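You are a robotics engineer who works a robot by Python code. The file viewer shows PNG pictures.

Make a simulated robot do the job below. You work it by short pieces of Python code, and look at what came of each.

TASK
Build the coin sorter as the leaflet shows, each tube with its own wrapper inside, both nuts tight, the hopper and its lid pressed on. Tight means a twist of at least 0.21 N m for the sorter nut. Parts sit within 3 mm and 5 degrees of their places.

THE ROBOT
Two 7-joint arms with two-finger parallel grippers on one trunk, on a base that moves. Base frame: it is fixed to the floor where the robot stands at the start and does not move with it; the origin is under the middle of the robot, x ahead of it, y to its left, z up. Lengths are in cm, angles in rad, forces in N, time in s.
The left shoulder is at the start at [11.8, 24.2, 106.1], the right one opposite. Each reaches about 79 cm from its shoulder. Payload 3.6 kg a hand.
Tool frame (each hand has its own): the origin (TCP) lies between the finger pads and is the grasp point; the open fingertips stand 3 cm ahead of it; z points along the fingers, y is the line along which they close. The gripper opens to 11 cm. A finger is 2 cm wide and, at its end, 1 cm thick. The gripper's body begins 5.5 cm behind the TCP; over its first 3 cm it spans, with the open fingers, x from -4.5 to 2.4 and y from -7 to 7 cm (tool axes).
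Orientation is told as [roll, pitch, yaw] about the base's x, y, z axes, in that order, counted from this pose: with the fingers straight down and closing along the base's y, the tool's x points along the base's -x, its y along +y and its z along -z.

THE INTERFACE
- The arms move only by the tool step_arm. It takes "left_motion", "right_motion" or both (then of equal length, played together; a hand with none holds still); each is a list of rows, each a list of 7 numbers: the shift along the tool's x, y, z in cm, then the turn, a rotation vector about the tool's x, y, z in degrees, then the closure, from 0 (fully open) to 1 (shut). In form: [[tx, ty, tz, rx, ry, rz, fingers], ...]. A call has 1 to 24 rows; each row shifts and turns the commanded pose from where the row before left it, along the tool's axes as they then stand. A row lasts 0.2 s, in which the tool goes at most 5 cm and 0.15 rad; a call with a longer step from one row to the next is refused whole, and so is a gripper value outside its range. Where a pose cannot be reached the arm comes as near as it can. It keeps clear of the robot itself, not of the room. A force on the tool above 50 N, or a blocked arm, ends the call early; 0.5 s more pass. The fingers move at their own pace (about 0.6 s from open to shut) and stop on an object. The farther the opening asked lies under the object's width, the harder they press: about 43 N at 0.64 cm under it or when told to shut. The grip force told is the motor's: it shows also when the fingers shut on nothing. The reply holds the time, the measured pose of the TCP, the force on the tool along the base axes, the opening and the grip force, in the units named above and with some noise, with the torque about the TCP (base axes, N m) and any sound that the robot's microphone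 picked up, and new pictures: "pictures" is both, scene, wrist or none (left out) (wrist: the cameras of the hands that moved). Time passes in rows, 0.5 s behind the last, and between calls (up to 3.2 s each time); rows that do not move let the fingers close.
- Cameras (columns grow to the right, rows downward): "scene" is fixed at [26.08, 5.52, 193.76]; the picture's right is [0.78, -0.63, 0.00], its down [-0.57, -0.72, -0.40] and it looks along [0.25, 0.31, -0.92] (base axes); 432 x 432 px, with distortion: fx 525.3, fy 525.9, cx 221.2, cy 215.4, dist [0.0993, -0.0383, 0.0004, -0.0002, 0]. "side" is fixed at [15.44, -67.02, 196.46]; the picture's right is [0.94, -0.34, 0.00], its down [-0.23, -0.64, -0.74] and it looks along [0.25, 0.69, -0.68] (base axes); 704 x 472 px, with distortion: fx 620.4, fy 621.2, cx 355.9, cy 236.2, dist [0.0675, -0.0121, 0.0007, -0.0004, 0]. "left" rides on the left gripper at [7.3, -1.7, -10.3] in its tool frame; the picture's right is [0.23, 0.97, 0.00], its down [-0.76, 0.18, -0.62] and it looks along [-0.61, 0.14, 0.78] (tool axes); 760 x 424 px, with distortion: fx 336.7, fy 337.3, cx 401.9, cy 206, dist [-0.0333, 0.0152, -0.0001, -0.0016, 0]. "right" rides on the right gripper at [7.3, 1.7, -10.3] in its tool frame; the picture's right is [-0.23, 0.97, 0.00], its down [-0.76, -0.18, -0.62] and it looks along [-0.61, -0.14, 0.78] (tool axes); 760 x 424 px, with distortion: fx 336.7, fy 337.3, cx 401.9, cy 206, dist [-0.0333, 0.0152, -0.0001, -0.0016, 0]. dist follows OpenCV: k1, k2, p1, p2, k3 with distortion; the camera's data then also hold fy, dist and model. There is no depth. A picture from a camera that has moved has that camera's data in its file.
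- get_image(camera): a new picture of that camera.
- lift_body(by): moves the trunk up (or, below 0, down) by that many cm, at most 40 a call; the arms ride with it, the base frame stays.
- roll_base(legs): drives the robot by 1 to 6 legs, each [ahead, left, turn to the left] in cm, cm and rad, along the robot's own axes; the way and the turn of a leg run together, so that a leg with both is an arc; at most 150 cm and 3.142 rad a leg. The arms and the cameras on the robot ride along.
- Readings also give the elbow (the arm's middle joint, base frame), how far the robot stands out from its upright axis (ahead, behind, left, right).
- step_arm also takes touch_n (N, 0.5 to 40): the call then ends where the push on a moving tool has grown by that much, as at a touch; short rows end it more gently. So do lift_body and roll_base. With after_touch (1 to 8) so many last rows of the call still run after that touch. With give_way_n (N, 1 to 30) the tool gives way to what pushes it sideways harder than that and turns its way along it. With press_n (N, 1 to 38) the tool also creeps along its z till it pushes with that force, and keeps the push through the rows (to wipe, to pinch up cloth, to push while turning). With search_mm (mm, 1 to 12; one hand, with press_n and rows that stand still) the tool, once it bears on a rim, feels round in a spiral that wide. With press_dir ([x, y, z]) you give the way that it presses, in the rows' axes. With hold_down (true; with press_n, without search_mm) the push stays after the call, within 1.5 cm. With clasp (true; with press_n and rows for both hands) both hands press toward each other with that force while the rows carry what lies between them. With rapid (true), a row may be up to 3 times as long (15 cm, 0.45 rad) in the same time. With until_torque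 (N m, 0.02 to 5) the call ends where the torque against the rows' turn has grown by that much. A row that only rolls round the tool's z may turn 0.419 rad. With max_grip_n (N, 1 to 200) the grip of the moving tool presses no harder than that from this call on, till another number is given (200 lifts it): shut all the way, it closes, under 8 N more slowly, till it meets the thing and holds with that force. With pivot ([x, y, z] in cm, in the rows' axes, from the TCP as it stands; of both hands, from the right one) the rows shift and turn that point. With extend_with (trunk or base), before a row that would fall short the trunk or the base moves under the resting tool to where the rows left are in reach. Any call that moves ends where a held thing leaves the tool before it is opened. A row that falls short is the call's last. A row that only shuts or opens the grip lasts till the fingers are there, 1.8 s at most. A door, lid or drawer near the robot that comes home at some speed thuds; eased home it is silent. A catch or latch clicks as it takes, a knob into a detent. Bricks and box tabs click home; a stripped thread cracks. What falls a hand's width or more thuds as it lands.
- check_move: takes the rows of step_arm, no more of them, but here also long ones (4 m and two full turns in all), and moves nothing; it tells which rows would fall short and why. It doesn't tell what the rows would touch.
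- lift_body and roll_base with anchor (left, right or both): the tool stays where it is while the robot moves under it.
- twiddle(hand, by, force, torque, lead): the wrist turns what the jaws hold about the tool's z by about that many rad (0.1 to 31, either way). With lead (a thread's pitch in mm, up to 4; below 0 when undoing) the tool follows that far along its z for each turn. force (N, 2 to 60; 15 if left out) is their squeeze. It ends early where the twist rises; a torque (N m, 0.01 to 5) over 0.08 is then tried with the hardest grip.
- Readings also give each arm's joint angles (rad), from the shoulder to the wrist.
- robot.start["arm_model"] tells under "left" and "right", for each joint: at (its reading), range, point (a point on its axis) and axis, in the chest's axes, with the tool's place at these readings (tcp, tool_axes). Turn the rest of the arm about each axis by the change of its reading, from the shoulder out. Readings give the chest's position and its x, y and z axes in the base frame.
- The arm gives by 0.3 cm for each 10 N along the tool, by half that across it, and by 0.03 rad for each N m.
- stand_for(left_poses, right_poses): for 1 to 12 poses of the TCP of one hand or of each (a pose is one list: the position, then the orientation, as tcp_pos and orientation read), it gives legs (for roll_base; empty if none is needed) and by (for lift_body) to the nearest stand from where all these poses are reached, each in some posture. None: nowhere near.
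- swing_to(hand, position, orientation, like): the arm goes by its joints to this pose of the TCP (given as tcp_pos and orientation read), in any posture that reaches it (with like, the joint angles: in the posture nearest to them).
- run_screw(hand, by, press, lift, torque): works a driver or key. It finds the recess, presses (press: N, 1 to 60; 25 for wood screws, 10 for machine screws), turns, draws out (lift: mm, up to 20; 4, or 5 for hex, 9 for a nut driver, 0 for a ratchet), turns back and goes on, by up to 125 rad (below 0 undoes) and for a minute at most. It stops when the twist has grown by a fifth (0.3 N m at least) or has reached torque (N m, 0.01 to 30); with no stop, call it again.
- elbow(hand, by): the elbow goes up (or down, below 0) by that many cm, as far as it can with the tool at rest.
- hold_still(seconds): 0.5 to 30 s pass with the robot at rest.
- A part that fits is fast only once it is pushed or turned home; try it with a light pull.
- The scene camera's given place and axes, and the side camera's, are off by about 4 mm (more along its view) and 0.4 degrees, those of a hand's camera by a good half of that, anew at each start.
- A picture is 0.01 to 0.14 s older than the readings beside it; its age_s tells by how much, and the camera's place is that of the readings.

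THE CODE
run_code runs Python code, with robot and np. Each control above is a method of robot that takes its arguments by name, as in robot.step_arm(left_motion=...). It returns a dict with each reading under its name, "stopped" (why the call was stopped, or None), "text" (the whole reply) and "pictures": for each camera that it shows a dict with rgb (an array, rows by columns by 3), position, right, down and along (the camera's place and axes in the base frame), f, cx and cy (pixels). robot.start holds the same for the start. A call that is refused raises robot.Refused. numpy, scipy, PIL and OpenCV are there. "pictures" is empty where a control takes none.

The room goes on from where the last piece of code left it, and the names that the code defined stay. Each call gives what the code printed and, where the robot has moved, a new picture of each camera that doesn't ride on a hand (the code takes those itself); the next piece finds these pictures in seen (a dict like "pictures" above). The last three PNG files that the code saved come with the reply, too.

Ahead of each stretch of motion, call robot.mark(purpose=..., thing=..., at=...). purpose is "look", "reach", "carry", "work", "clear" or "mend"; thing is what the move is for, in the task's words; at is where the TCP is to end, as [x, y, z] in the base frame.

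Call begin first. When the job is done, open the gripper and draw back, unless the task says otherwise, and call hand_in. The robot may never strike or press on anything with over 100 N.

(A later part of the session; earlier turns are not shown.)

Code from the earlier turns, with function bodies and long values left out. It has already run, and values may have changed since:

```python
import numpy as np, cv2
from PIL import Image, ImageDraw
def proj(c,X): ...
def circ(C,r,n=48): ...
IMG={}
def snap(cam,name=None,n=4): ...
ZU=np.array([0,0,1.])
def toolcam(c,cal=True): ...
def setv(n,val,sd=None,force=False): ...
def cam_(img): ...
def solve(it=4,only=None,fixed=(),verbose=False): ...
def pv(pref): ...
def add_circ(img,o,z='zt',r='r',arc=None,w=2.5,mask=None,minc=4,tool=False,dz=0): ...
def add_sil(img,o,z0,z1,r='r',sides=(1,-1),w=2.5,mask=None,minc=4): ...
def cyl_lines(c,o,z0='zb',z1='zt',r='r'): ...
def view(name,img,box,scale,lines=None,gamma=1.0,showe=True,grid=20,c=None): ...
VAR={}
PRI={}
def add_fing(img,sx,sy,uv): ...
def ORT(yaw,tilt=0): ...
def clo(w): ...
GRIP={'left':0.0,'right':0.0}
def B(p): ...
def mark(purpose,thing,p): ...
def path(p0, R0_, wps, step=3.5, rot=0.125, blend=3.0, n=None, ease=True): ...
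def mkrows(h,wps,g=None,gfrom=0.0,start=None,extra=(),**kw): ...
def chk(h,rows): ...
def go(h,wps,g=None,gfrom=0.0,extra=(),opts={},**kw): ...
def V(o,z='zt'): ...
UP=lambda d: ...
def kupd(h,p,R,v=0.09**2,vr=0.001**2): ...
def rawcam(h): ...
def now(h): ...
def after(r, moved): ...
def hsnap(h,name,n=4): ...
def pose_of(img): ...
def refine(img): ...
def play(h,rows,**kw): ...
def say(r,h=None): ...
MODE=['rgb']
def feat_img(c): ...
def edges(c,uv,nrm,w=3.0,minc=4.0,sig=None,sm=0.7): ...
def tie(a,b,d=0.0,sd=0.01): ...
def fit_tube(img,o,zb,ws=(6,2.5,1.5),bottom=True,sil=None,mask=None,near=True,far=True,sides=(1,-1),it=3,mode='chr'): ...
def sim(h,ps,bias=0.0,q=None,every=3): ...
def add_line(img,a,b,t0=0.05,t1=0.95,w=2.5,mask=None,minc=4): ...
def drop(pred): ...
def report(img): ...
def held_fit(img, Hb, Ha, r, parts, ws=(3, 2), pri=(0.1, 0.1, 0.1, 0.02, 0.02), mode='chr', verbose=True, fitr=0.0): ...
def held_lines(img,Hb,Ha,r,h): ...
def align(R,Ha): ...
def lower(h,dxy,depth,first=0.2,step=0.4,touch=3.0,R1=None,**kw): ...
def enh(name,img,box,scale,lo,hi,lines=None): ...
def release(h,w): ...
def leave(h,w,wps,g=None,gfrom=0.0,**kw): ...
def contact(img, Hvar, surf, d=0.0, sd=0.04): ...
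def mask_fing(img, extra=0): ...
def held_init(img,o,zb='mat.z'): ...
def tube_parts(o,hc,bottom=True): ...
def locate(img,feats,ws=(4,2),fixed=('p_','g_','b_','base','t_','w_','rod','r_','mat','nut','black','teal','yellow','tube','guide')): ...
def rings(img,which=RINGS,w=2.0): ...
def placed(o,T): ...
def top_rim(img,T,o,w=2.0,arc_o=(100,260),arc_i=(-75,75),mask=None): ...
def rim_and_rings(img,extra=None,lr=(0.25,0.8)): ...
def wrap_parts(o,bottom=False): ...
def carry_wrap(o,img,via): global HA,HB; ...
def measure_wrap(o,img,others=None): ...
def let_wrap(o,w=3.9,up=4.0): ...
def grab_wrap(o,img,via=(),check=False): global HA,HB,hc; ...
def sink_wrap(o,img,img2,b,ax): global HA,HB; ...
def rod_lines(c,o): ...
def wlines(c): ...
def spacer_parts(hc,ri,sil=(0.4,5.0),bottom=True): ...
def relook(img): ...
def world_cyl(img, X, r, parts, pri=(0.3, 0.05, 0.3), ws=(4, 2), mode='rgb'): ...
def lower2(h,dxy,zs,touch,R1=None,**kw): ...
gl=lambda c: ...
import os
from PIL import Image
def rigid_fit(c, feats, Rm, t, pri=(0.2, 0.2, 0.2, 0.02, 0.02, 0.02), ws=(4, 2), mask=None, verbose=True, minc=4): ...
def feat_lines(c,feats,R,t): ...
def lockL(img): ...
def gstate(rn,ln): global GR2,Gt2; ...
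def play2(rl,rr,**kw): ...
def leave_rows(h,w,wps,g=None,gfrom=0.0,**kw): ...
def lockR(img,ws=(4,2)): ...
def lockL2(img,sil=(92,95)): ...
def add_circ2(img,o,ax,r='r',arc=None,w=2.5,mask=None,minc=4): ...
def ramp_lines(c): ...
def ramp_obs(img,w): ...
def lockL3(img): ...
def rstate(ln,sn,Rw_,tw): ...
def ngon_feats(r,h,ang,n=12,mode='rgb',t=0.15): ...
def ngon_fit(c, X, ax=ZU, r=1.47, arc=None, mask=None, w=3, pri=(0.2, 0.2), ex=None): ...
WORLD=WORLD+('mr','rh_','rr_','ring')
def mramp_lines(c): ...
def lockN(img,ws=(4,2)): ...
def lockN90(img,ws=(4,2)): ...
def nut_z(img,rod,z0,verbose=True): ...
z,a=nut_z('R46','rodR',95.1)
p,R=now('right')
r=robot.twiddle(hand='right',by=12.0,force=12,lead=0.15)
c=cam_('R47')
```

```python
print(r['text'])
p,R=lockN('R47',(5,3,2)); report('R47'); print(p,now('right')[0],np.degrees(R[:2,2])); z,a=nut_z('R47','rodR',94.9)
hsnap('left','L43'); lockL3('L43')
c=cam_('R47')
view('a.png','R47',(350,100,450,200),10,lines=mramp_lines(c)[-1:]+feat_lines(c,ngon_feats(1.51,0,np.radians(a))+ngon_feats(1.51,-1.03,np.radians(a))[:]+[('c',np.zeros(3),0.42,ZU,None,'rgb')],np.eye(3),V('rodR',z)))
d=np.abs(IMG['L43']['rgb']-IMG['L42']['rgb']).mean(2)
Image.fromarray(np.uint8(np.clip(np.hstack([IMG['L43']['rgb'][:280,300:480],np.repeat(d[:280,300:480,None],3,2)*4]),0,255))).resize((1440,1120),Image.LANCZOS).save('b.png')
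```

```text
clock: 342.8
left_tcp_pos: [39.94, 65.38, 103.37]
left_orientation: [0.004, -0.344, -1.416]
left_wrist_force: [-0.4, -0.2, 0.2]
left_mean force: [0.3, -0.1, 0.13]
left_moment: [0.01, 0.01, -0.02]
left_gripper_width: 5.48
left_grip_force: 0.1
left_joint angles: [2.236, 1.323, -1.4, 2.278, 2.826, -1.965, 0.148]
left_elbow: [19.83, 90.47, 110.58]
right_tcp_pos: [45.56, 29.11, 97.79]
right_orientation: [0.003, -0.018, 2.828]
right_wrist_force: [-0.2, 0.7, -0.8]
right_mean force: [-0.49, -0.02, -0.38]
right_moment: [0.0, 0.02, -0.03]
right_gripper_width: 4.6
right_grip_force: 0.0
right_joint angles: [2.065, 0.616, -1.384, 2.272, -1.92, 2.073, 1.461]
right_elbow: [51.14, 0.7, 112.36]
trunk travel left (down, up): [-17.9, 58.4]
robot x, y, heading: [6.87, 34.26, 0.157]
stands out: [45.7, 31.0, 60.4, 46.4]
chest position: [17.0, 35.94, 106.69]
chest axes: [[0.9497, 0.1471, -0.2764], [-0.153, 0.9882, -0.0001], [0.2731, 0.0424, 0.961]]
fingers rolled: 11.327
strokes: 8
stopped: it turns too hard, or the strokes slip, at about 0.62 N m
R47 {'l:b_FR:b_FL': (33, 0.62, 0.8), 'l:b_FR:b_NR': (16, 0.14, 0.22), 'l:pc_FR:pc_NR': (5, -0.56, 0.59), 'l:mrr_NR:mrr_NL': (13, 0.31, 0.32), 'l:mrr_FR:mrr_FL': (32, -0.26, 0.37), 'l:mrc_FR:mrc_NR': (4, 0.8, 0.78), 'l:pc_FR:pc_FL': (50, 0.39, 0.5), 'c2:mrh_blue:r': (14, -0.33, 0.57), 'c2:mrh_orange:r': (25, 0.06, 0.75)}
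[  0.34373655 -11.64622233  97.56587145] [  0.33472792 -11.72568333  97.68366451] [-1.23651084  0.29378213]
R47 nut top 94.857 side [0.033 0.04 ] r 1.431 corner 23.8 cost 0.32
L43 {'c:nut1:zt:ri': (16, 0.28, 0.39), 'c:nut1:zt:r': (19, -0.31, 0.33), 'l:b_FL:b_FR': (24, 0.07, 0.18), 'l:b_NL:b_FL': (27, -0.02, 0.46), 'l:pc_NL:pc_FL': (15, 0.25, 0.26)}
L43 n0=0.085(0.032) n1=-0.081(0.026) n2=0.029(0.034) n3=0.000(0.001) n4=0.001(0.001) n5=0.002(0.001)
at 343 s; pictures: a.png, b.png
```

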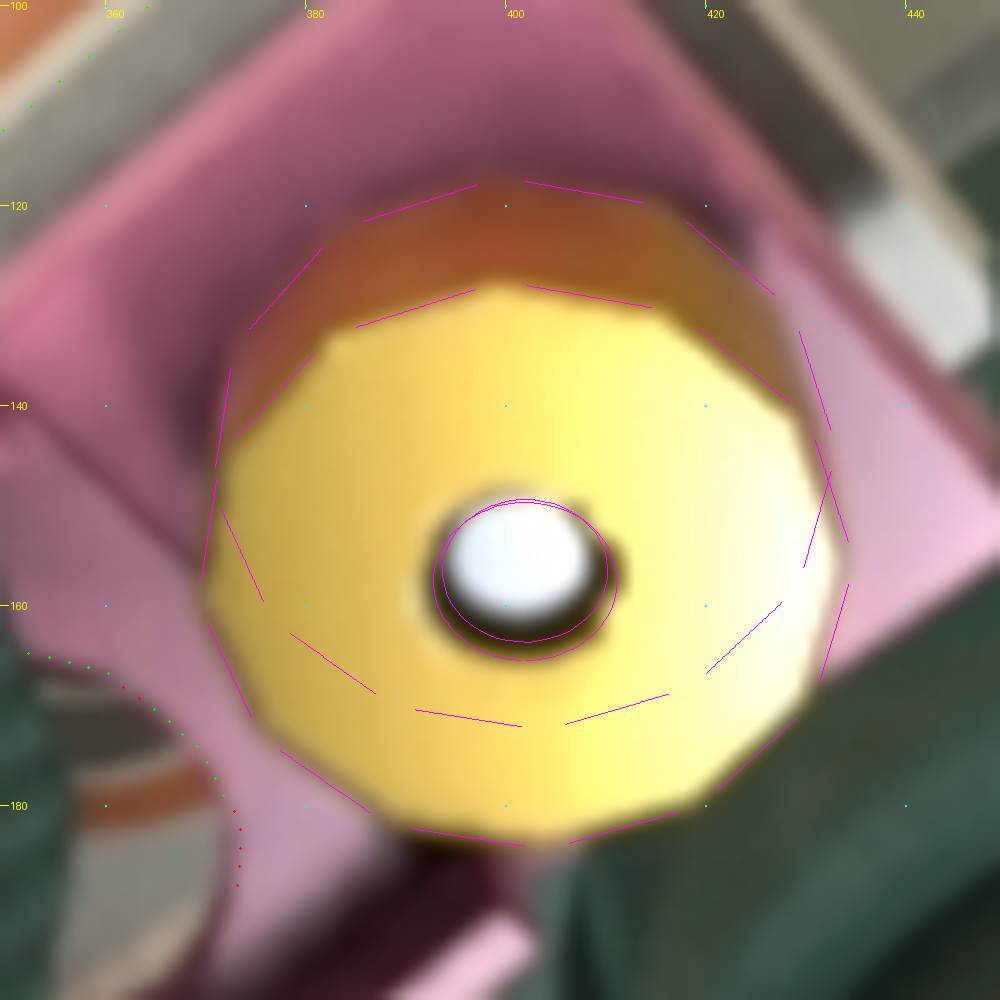

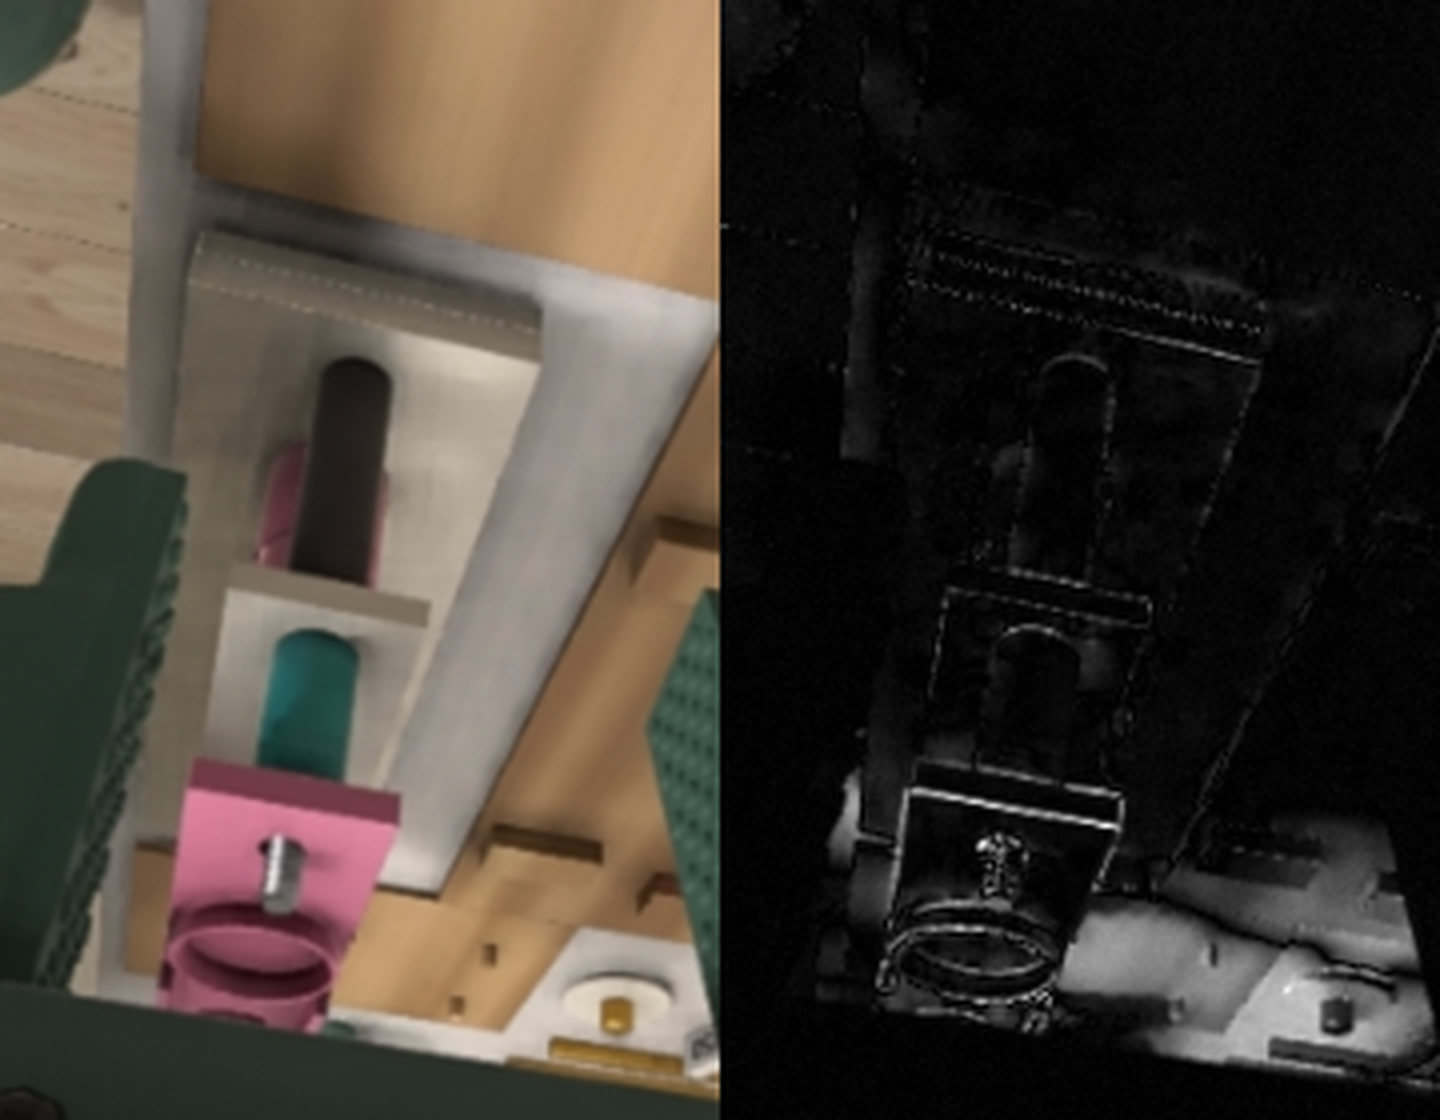

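```python
snap('scene','S36',12); snap('side','D36',12)
H0=np.array([7.2,-36.6,83.]); L0=np.array([20.7,-25.55,81.])
def tiles(X,half,names,file,T=280,cols=5):
    out=[]
    for n in names:
        c=cam_(n); d=X-c['position']
        if d@c['along']<0.5*np.linalg.norm(d): continue
        uv=proj(c,X[None])[0]; H,Wd=c['rgb'].shape[:2]
        if not(0<uv[0]<Wd and 0<uv[1]<H): continue
        if n[0] in 'RL' and not mask_fing(n)(uv[None])[0]: continue
        s=half*c['f']/np.linalg.norm(d)
        im=Image.fromarray(np.uint8(np.clip(c['rgb'],0,255))).transform((T,T),Image.EXTENT,(uv[0]+.5-s,uv[1]+.5-s,uv[0]+.5+s,uv[1]+.5+s),Image.BICUBIC)
        ImageDraw.Draw(im).text((4,4),f'{n} d={np.linalg.norm(d):.0f}',fill=(255,0,0)); out.append(im)
    out=out[-20:]; sh=Image.new('RGB',(T*cols,T*((len(out)+cols-1)//cols)))
    for i,im in enumerate(out): sh.paste(im,(T*(i%cols),T*(i//cols)))
    sh.save(file)
nm=[n for n in IMG if n[0] in 'RL']+['S33','S36','D31','D36']
tiles(H0,5.5,nm,'a.png'); tiles(L0,5.0,nm,'b.png')
```

```text
at 343 s; pictures: a.png, b.png
```

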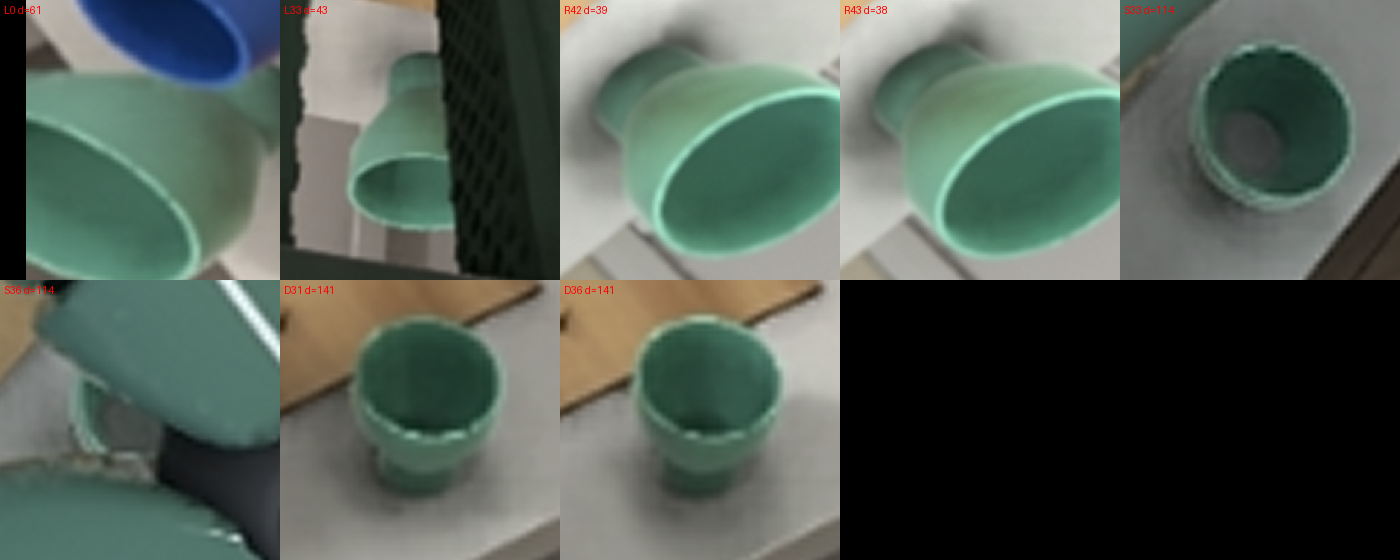

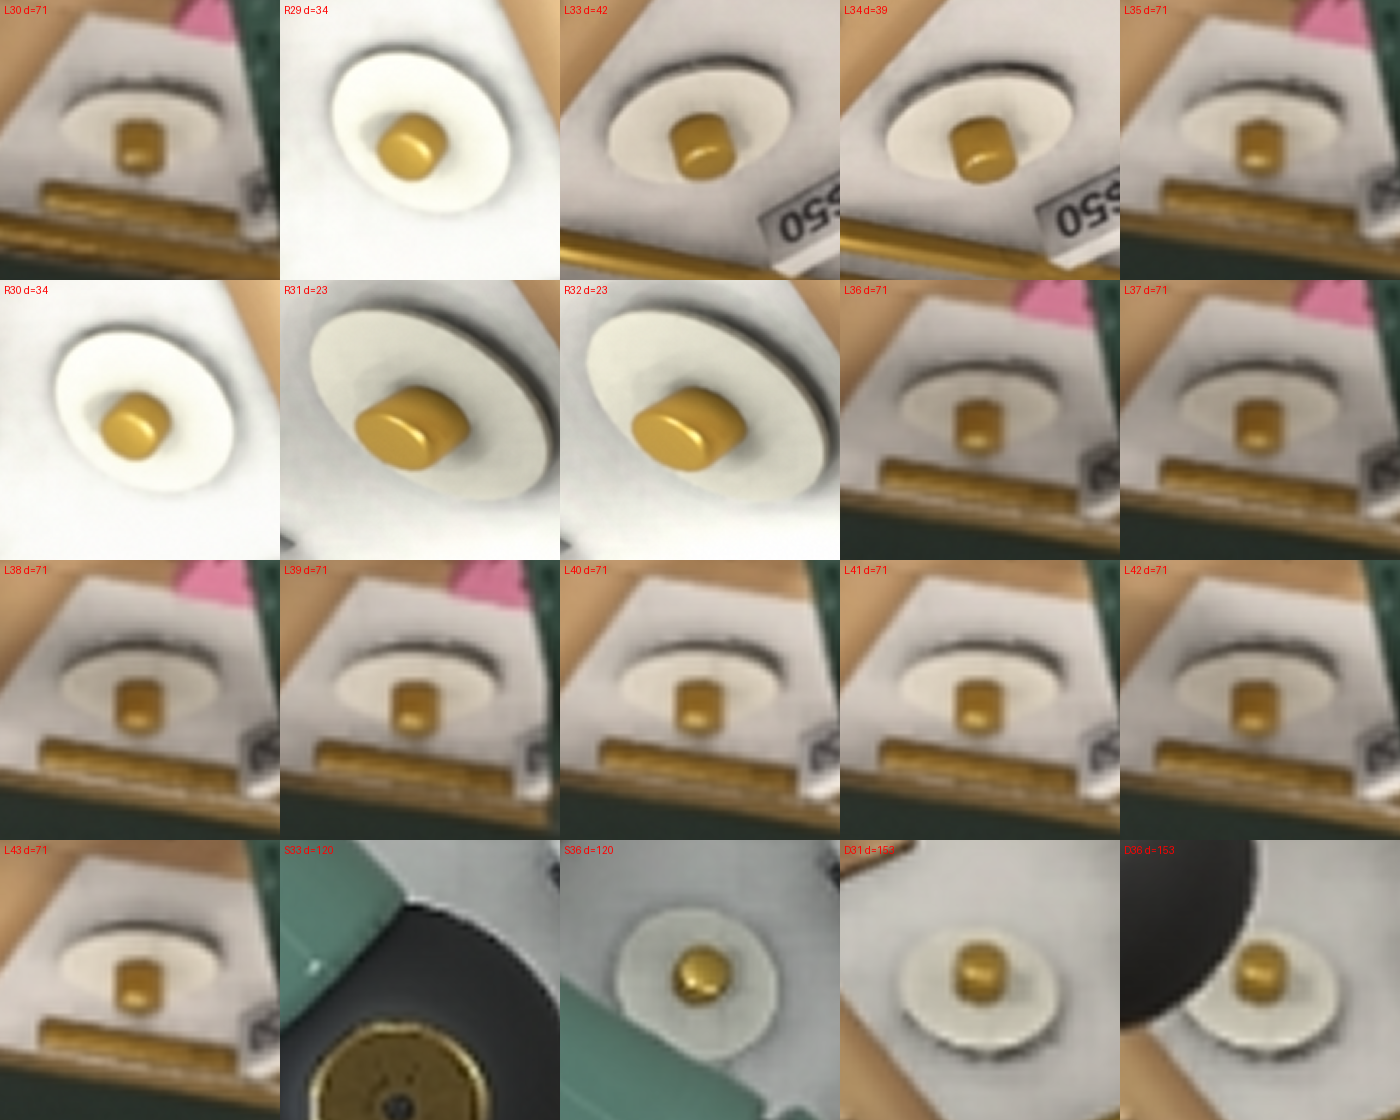

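```python
for k,v in dict(u=7.2,v=-36.6,zt=86.0,r=2.85,ri=2.6,zb=80.0,rf=1.8,zf=82.0).items(): setv('hop.'+k,v,force=True)
for k,v in dict(u=20.7,v=-25.55,zt=82.7,r=1.0,zd=80.9,rd=3.1).items(): setv('lid.'+k,v,force=True)
def hop_lines(c):
    return [proj(c,circ(V('hop'),VAR['hop.r'])),proj(c,circ(V('hop'),VAR['hop.ri']))]+cyl_lines(c,'hop','zb','zf','rf')[1:]
def lid_lines(c): return cyl_lines(c,'lid','zd','zt','r')+[proj(c,circ(V('lid','zd'),VAR['lid.rd']))]
def sheet(names,X,half,fn,file,T=460,cols=3,showe=False):
    ims=[]
    for n in names:
        c=cam_(n); uv=proj(c,X[None])[0]; s=half*c['f']/np.linalg.norm(X-c['position']); H,Wd=c['rgb'].shape[:2]
        x0,y0=int(max(0,min(uv[0]-s,Wd-2*s))),int(max(0,min(uv[1]-s,H-2*s))); S=int(2*s)
        view('_t.png',n,(x0,y0,x0+S,y0+S),T/S,lines=fn(c),showe=showe); im=Image.open('_t.png').copy(); ImageDraw.Draw(im).text((4,T-14),n,fill=(255,0,0)); ims.append(im)
    sh=Image.new('RGB',(T*cols,T*((len(ims)+cols-1)//cols)))
    for i,im in enumerate(ims): sh.paste(im,(T*(i%cols),T*(i//cols)))
    os.remove('_t.png'); sh.save(file)
sheet(['L33','R42','R43','S33','D36'],H0,6.5,hop_lines,'a.png'); sheet(['R30','R31','L33','L34','S36','D31'],L0,5.5,lid_lines,'b.png')
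```

```text
at 343 s; pictures: a.png, b.png
```

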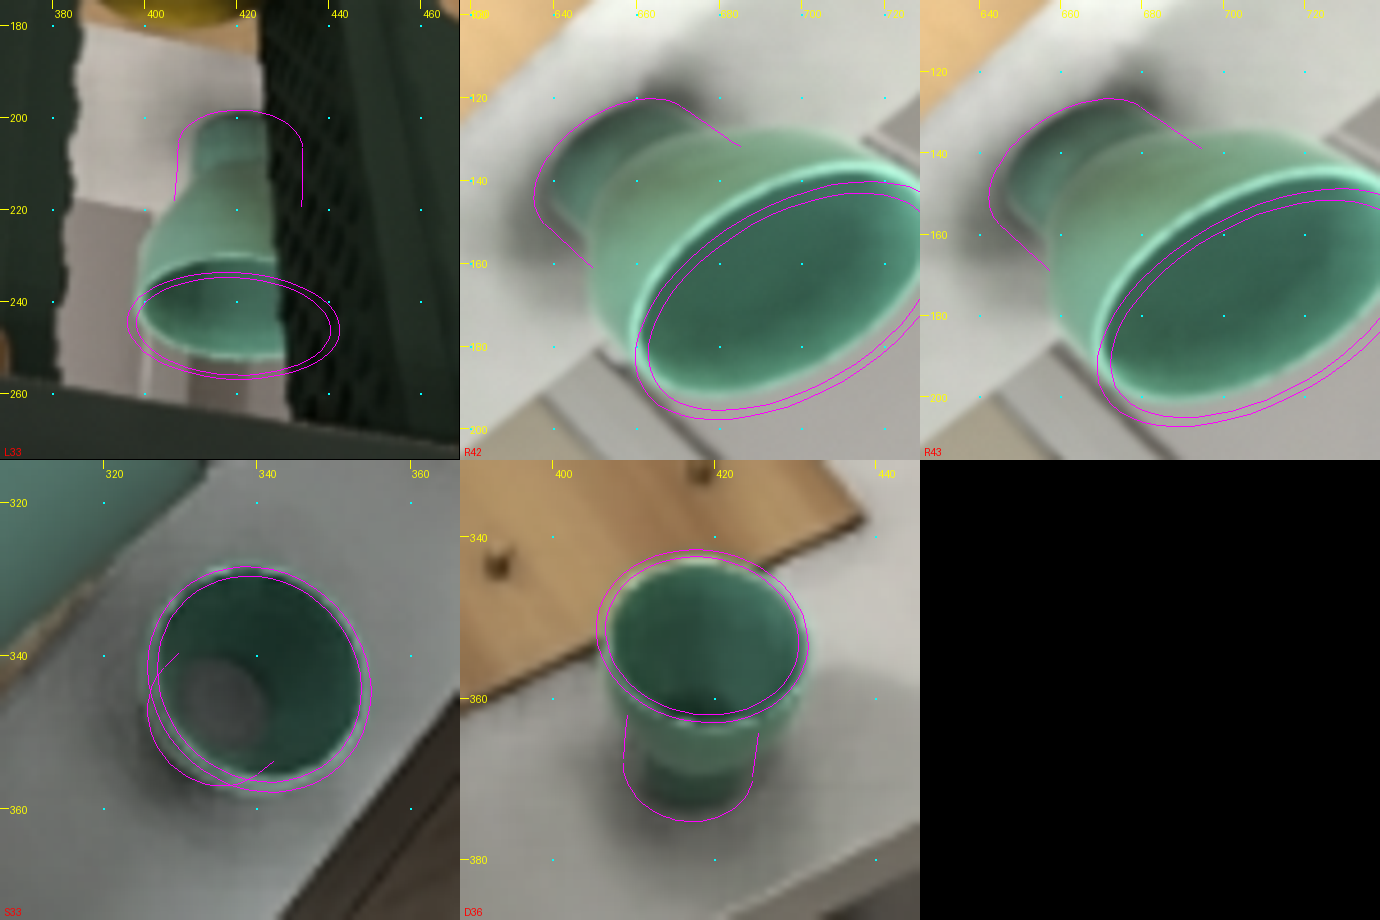

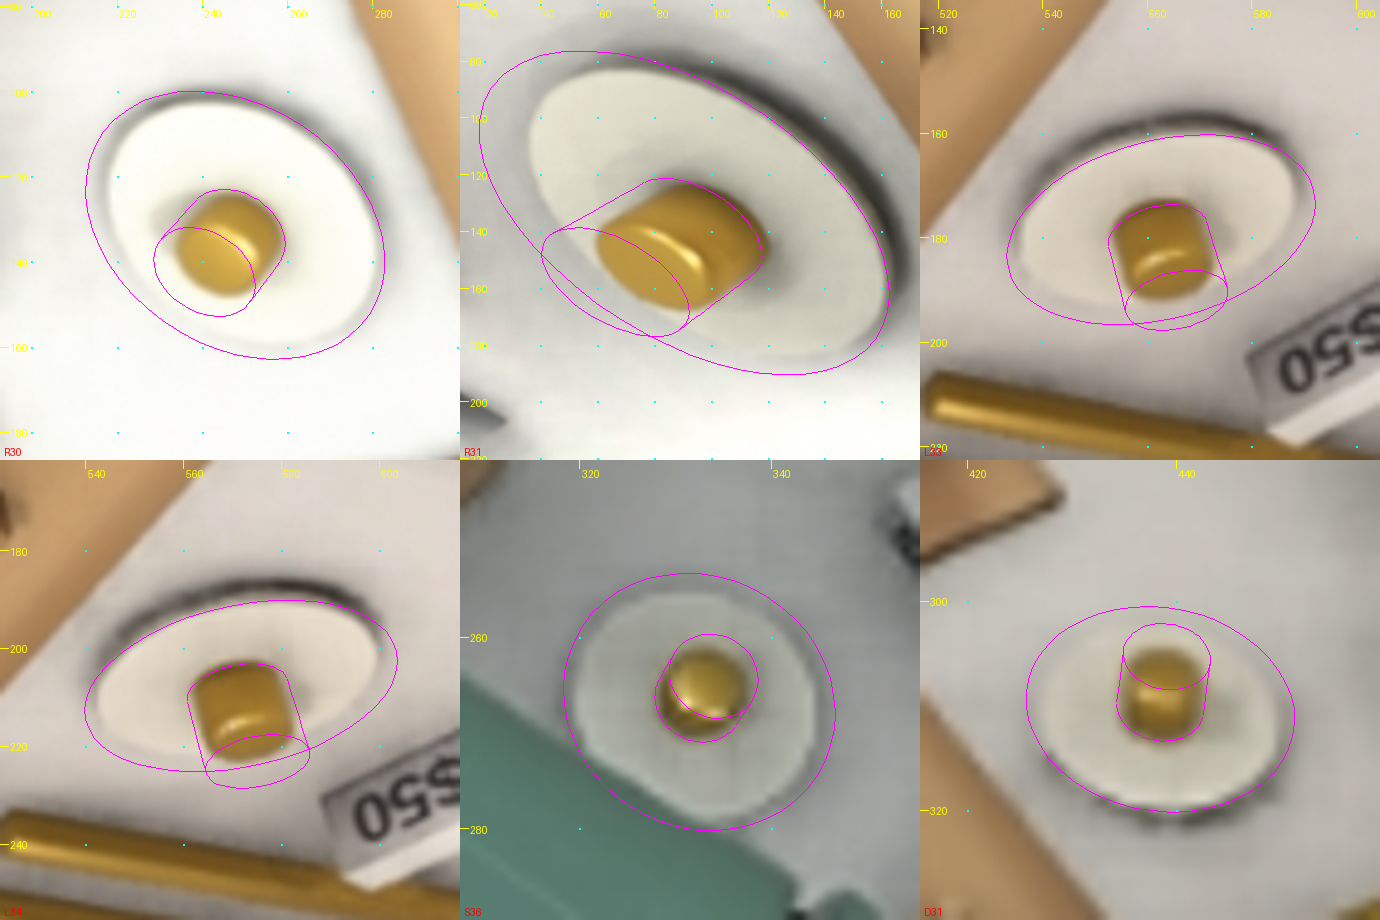

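```python
for k,v in dict(u=7.25,v=-36.55,zt=85.5,r=2.8,ri=2.58,rf=1.55).items(): VAR['hop.'+k]=v
for k,v in dict(u=20.68,v=-25.55,zt=82.05,r=0.97,zd=80.78,rd=2.8).items(): VAR['lid.'+k]=v
PRI['hop.zb']=(80.0,0.02)
hi=['L33','R42','R43','S33','D36','D31']; li=['R30','R31','L33','L34','S36','D31']
for w in (3,2,1.5):
    for img in hi:
        mk=mask_fing(img) if img[0] in 'RL' else None
        MODE[0]='rgb'; add_circ(img,'hop',r='ri',w=min(w,2),mask=mk,arc=None)
        MODE[0]='chr'; add_circ(img,'hop',r='r',w=min(w,2),mask=mk,arc=(100,260))
        if img[0]!='S': add_circ(img,'hop',z='zb',r='rf',w=w,mask=mk,arc=(-80,80)); 
        if img[0] in 'RL': add_sil(img,'hop',80.1,80.8,r='rf',w=w,mask=mk)
    for img in li:
        MODE[0]='rgb'; add_circ(img,'lid',z='zd',r='rd',w=w,arc=[(-110,110)] if img[0]!='S' else (60,260),minc=3)
        MODE[0]='chr'; add_circ(img,'lid',z='zd',w=w,arc=(-80,80)); add_circ(img,'lid',w=w,arc=(110,250)); add_sil(img,'lid',80.9,81.8,w=w)
    MODE[0]='rgb'
    solve(3,only=lambda k:'hop' in k[1] or 'lid' in k[1],fixed=WORLD+tuple(f'{i}.n' for i in IMG))
pv('hop'); pv('lid')
sheet(['L33','R42','R43','S33','D36'],H0,6.5,hop_lines,'a.png'); sheet(['R30','R31','L33','L34','S36','D31'],L0,5.5,lid_lines,'b.png')
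```

```text
hop u=7.400(0.004) v=-36.566(0.009) zt=85.491(0.010) r=2.828(0.008) ri=2.599(0.006) zb=80.029(0.013) rf=1.544(0.007) zf=82.000(9.000)
lid u=20.659(0.006) v=-25.499(0.003) zt=82.067(0.008) r=0.800(0.004) zd=80.657(0.009) rd=2.791(0.005)
at 343 s; pictures: a.png, b.png
```

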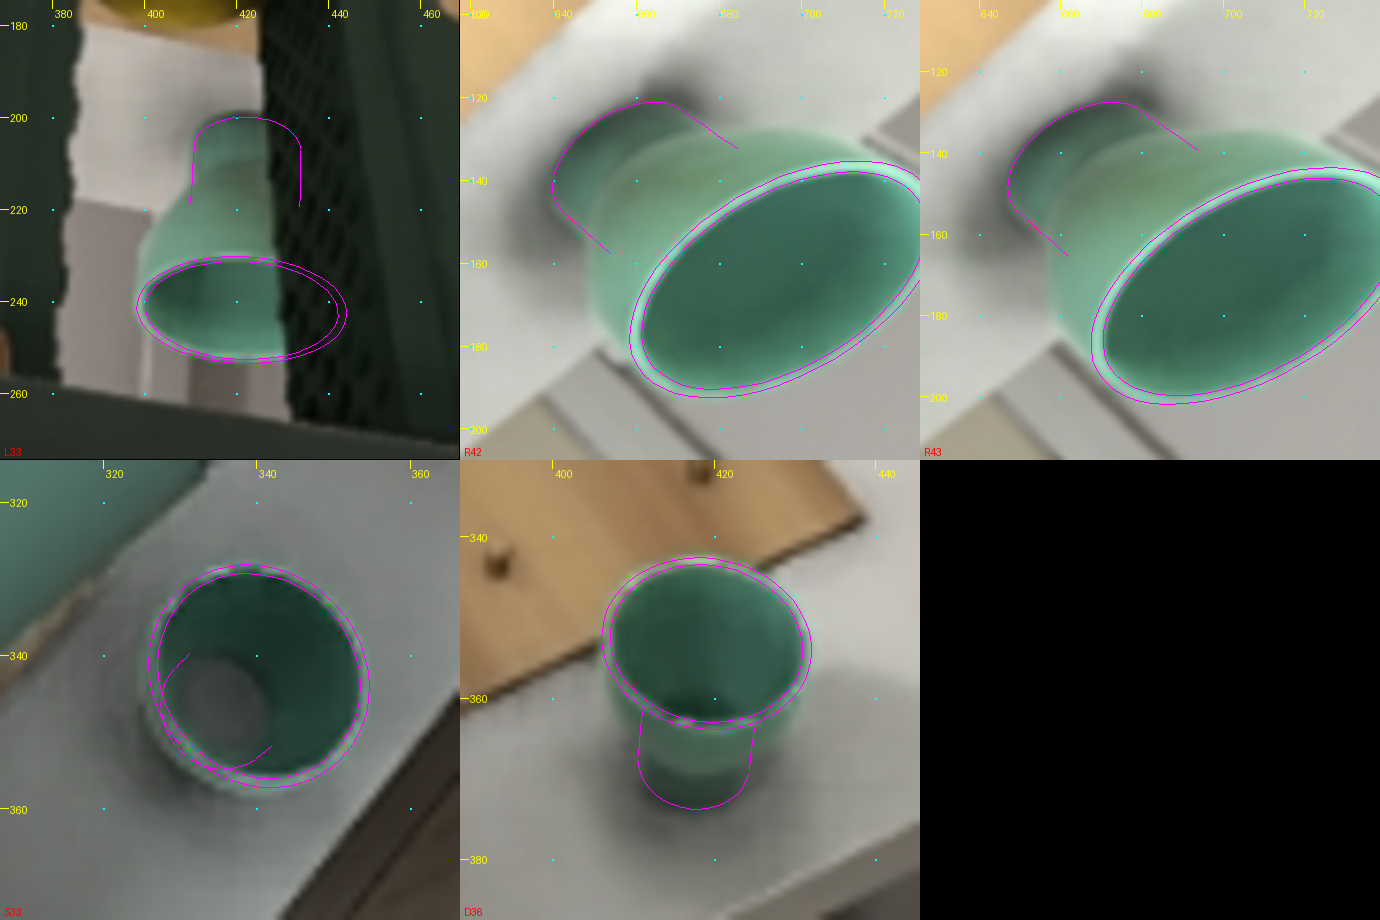

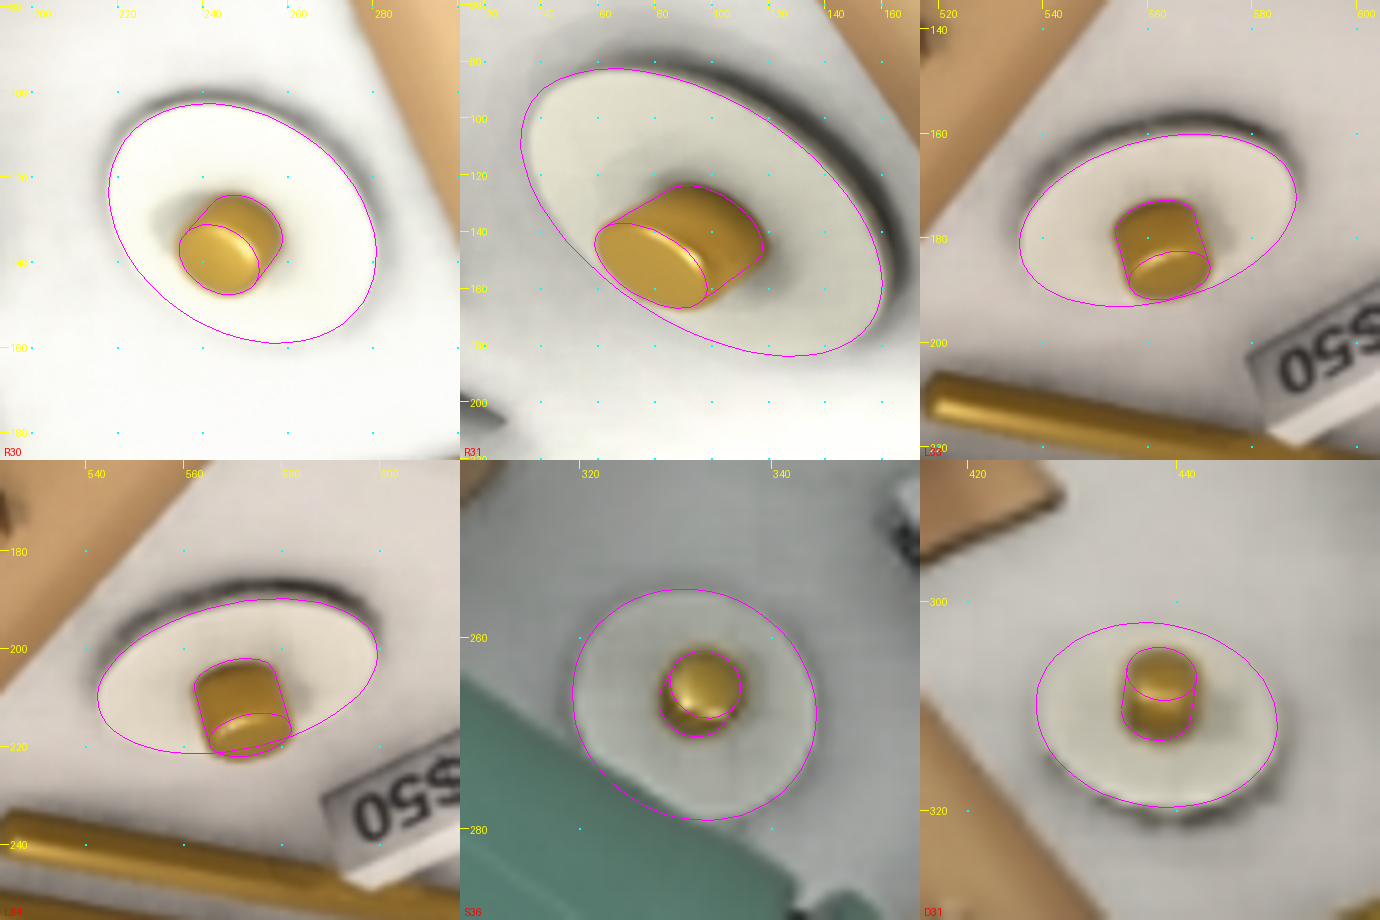

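```python
p,R=now('right'); pH=V('hop')+UP(1.2)
mark('clear','right brass nut',pH+UP(4))
wps=[(p+UP(2.2),R),(np.array([6.0,-32,97.5]),ORT(95)),(pH+UP(4),ORT(90))]
rows,ps=mkrows('right',wps,g=clo(7.5),gfrom=0.2); print(np.round([q[0] for q in ps],1))
r=go('right',wps,g=clo(7.5),gfrom=0.2)
hsnap('right','R48')
N1=np.array([16.85,16.84,81.955]); RN1=ORT(-60.5); pN1=N1+UP(3-0.75)
mark('reach','left brass nut',pN1)
wps=[(np.array([15.0,18.0,93.0]),ORT(-62,2)),(pN1+UP(5.5),RN1),(pN1+UP(2.5),RN1)]
rows,ps=mkrows('left',wps,g=clo(4.5)); print(np.round([q[0] for q in ps],1))
r=go('left',wps,g=clo(4.5))
hsnap('left','L44')
img='L44'; c=cam_(img); X,r_,a,co=ngon_fit(c,N1,mask=mask_fing(img),w=4); X,r_,a,co=ngon_fit(c,X,mask=mask_fing(img),w=2.5); print(X,r_,a,co)
view('a.png',img,(320,40,500,200),6,lines=feat_lines(c,ngon_feats(r_/np.cos(np.pi/12),0,np.radians(a)),np.eye(3),X),showe=False)
view('b.png','R48',(260,20,560,270),4,lines=hop_lines(cam_('R48')),showe=False)
```

```text
[[  0.4 -11.8  98.7]
 [  0.7 -13.2  99.7]
 [  1.4 -15.6  99.4]
 [  2.1 -18.   99.1]
 [  2.8 -20.4  98.9]
 [  3.4 -22.8  98.6]
 [  4.1 -25.3  98.3]
 [  4.8 -27.7  98. ]
 [  5.5 -30.1  97.7]
 [  6.1 -32.4  96.8]
 [  6.7 -34.2  94.1]
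 [  7.2 -35.9  91.6]
 [  7.4 -36.6  90.7]]
13 rows -> [  7.4  -36.57  90.69]
right t 346.3 T [  7.25 -36.56  90.65] rpy [-9.000e-02 -5.000e-02  9.008e+01] F [0.6, 0.3, 0.3] M [0.02, -0.01, 0.01] w 7.46 g 0.1 elb [-15. -54. 107.] q [1.92, 1.35, -1.52, 2.12, -2.18, 2.04, 1.66] inn [-0.18  0.01 -0.05]
[[  1.3  24.6 102.8]
 [  3.8  23.4 101. ]
 [  6.4  22.2  99.2]
 [  9.   20.9  97.3]
 [ 11.7  19.6  95.4]
 [ 14.3  18.3  93.4]
 [ 16.2  17.3  90.8]
 [ 16.8  16.8  87.9]
 [ 16.8  16.8  86.7]]
9 rows -> [16.85 16.84 86.7 ]
left t 348.8 T [16.97 16.89 86.69] rpy [ -0.15   0.07 -60.53] F [0.7, 0.7, -1.2] M [-0.02, 0.03, 0.03] w 4.57 g 0.1 elb [  1.  41. 108.] q [1.92, 0.68, -1.68, 1.78, 2.18, -1.81, 0.6] inn [ 0.15  0.07 -0.01]
[16.95812008 16.8128722  81.955     ] 1.4436743691599094 15.835789348291733 0.24926620455238893
at 349 s; pictures: scene, side, a.png, b.png
```

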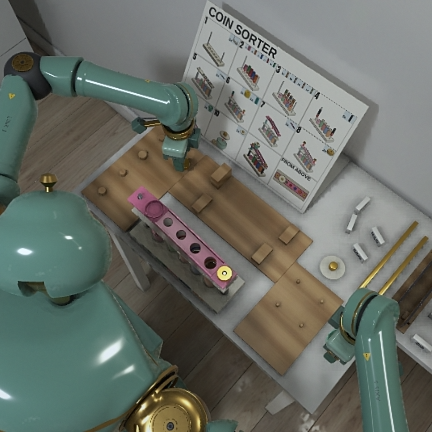

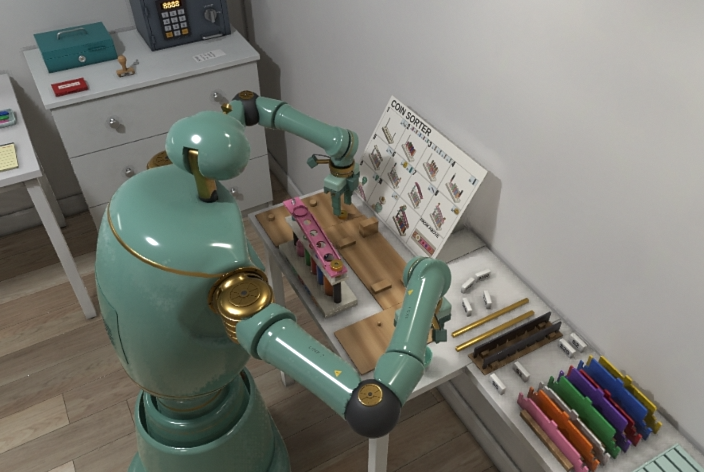

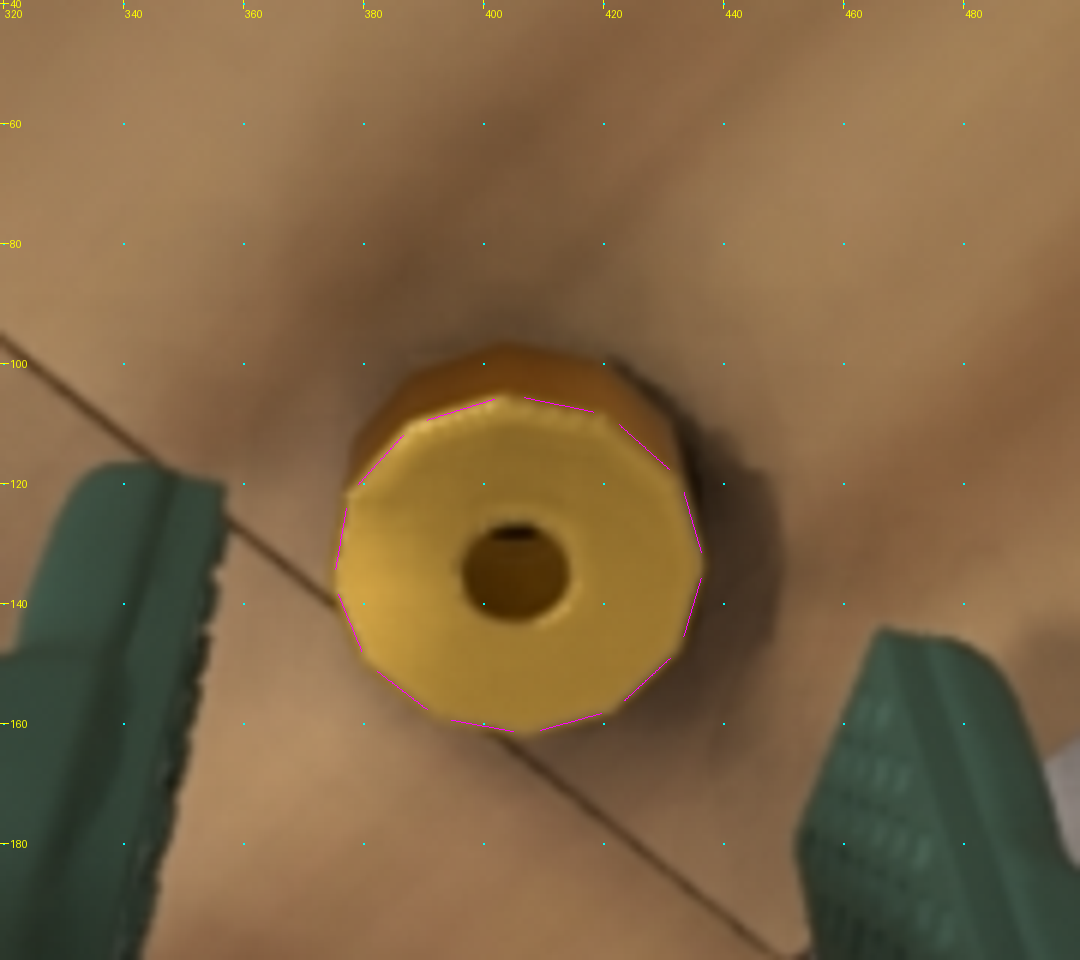

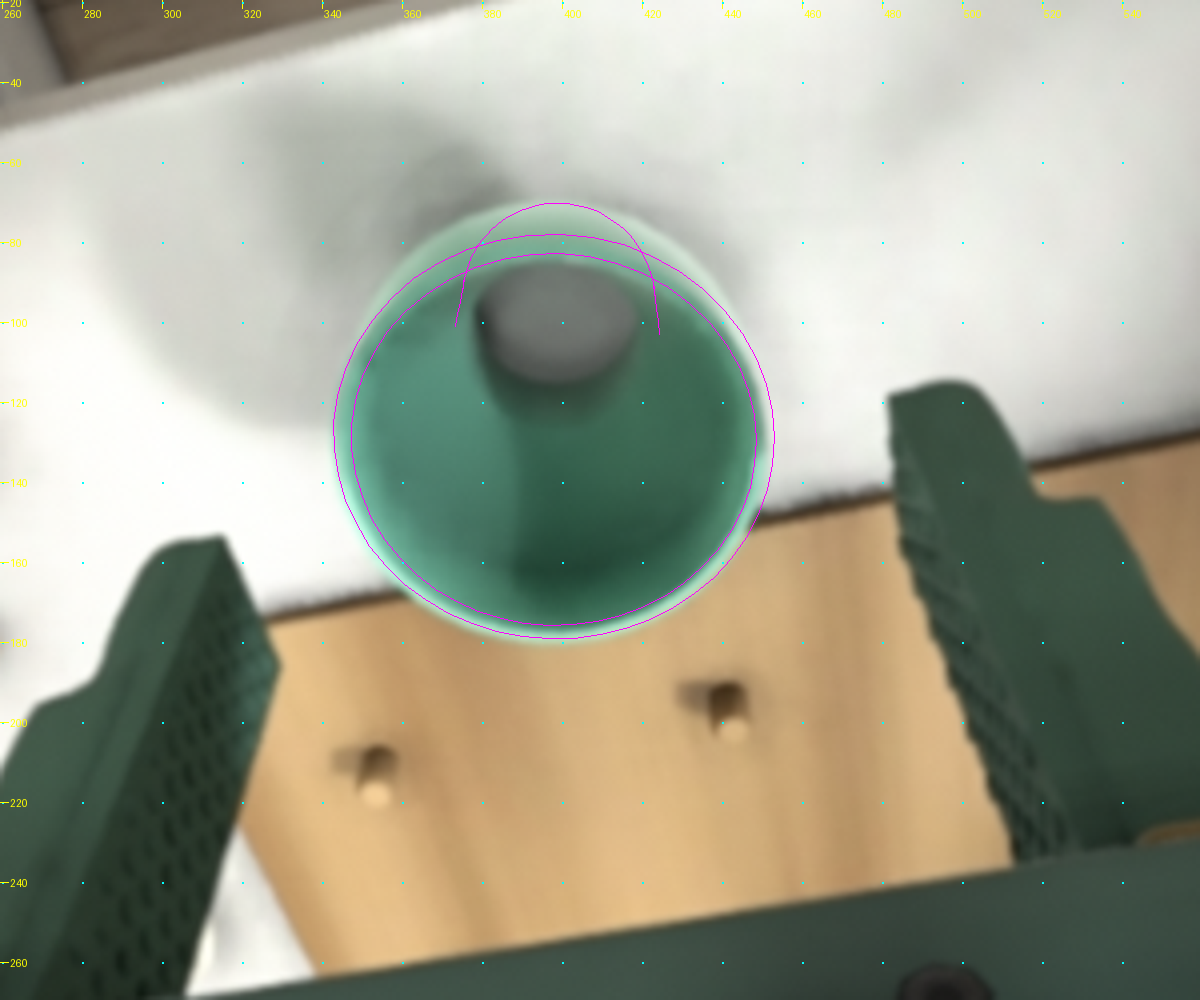

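```python
pN1=X+UP(2.27); RN1=ORT(-59.5); mark('reach','left brass nut',pN1)
r=go('left',[(pN1,RN1)],extra=[GRIP['left'],1.0],opts=dict(max_grip_n=20),step=1.5)
hsnap('left','L45'); img='L45'; p,R=pose_of(img); c=toolcam(IMG[img])
NT=R.T@(X-p); print(NT)
NT,r_,a,co=ngon_fit(c,NT,-ZU,mask=mask_fing(img),w=4,ex=np.array([1.,0,0])); print(NT,r_,a,co)
assert abs(r['left_gripper_width']-2.8)<0.2 and np.linalg.norm(NT[:2])<0.25
R1=ORT(-60); p1=V('rodL')+UP(0.6+1.43)-R1@NT; p0,Rn=now('left'); print(p1)
mark('carry','left brass nut',p1-UP(1.45))
wps=[(p0+UP(4.5),Rn),(np.array([9.5,14.5,100.5]),R1),(np.array([3.0,12.2,103.3]),R1),(p1+UP(0.8),R1),(p1,R1)]
rows,ps=mkrows('left',wps,step=3); print(np.round([q[0] for q in ps],1))
r=go('left',wps,step=3)
hsnap('left','L46'); img='L46'
def mramp_linesL(c):
    L=[proj(c,np.linspace(V(a),V(b),30)[:12]) for a,b in [('mrr_FL','mrr_FR'),('mrr_NL','mrr_NR'),('pc_NL','pc_NR'),('b_NL','b_NR'),('b_FL','b_FR')]]+[proj(c,np.linspace(V(a),V(b),10)) for a,b in [('mrc_NL','mrc_FL'),('pc_NL','pc_FL'),('b_NL','b_FL')]]
    L+=[proj(c,circ(V('mring'),VAR['mring.ri'])),proj(c,circ(V('mr_L'),0.45)),proj(c,circ(V('rodL'),0.38))]
    return L
view('a.png',img,(250,0,560,270),4,lines=mramp_linesL(cam_(img)),showe=False)
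```

```text
6 rows -> [16.96 16.81 84.22]
   + left_mean force [0.04, -0.36, 0.7]
   + right_mean force [0.06, 0.01, -0.1]
left t 351.6 T [16.89 16.81 84.23] rpy [  0.18  -0.17 -59.48] F [-1.0, -1.1, 2.2] M [0.01, 0.04, 0.02] w 2.83 g 20.7 elb [  1.  41. 106.] q [1.87, 0.68, -1.69, 1.78, 2.1, -1.76, 0.61] inn [-0.14 -0.01  0.  ]
[-0.02594213  0.05682428  2.27161298]
[ 9.68048808e-02 -8.70539251e-04  2.27161298e+00] 1.4460151618936445 15.523344623889681 0.19665756709934565
[  0.25351987  11.22981743 102.04179454]
[[ 16.9  16.8  85.2]
 [ 16.8  16.8  87.7]
 [ 15.9  16.5  90.3]
 [ 14.4  16.   92.7]
 [ 12.9  15.6  95. ]
 [ 11.4  15.1  97.4]
 [  9.9  14.6  99.7]
 [  7.8  13.9 101.2]
 [  5.3  13.  102.3]
 [  2.8  12.1 103.1]
 [  0.7  11.4 102.6]
 [  0.3  11.2 102. ]]
12 rows -> [  0.25  11.23 102.04]
left t 354.5 T [  0.26  11.23 102.06] rpy [ -0.07  -0.16 -59.95] F [-0.1, -0.3, -0.4] M [0.02, 0.01, -0.02] w 2.82 g 20.7 elb [ -3.  40. 121.] q [2.45, 0.64, -1.64, 2.22, 2.71, -1.84, 1.09] inn [0.   0.   0.02]
at 354 s; pictures: scene, side, a.png
```

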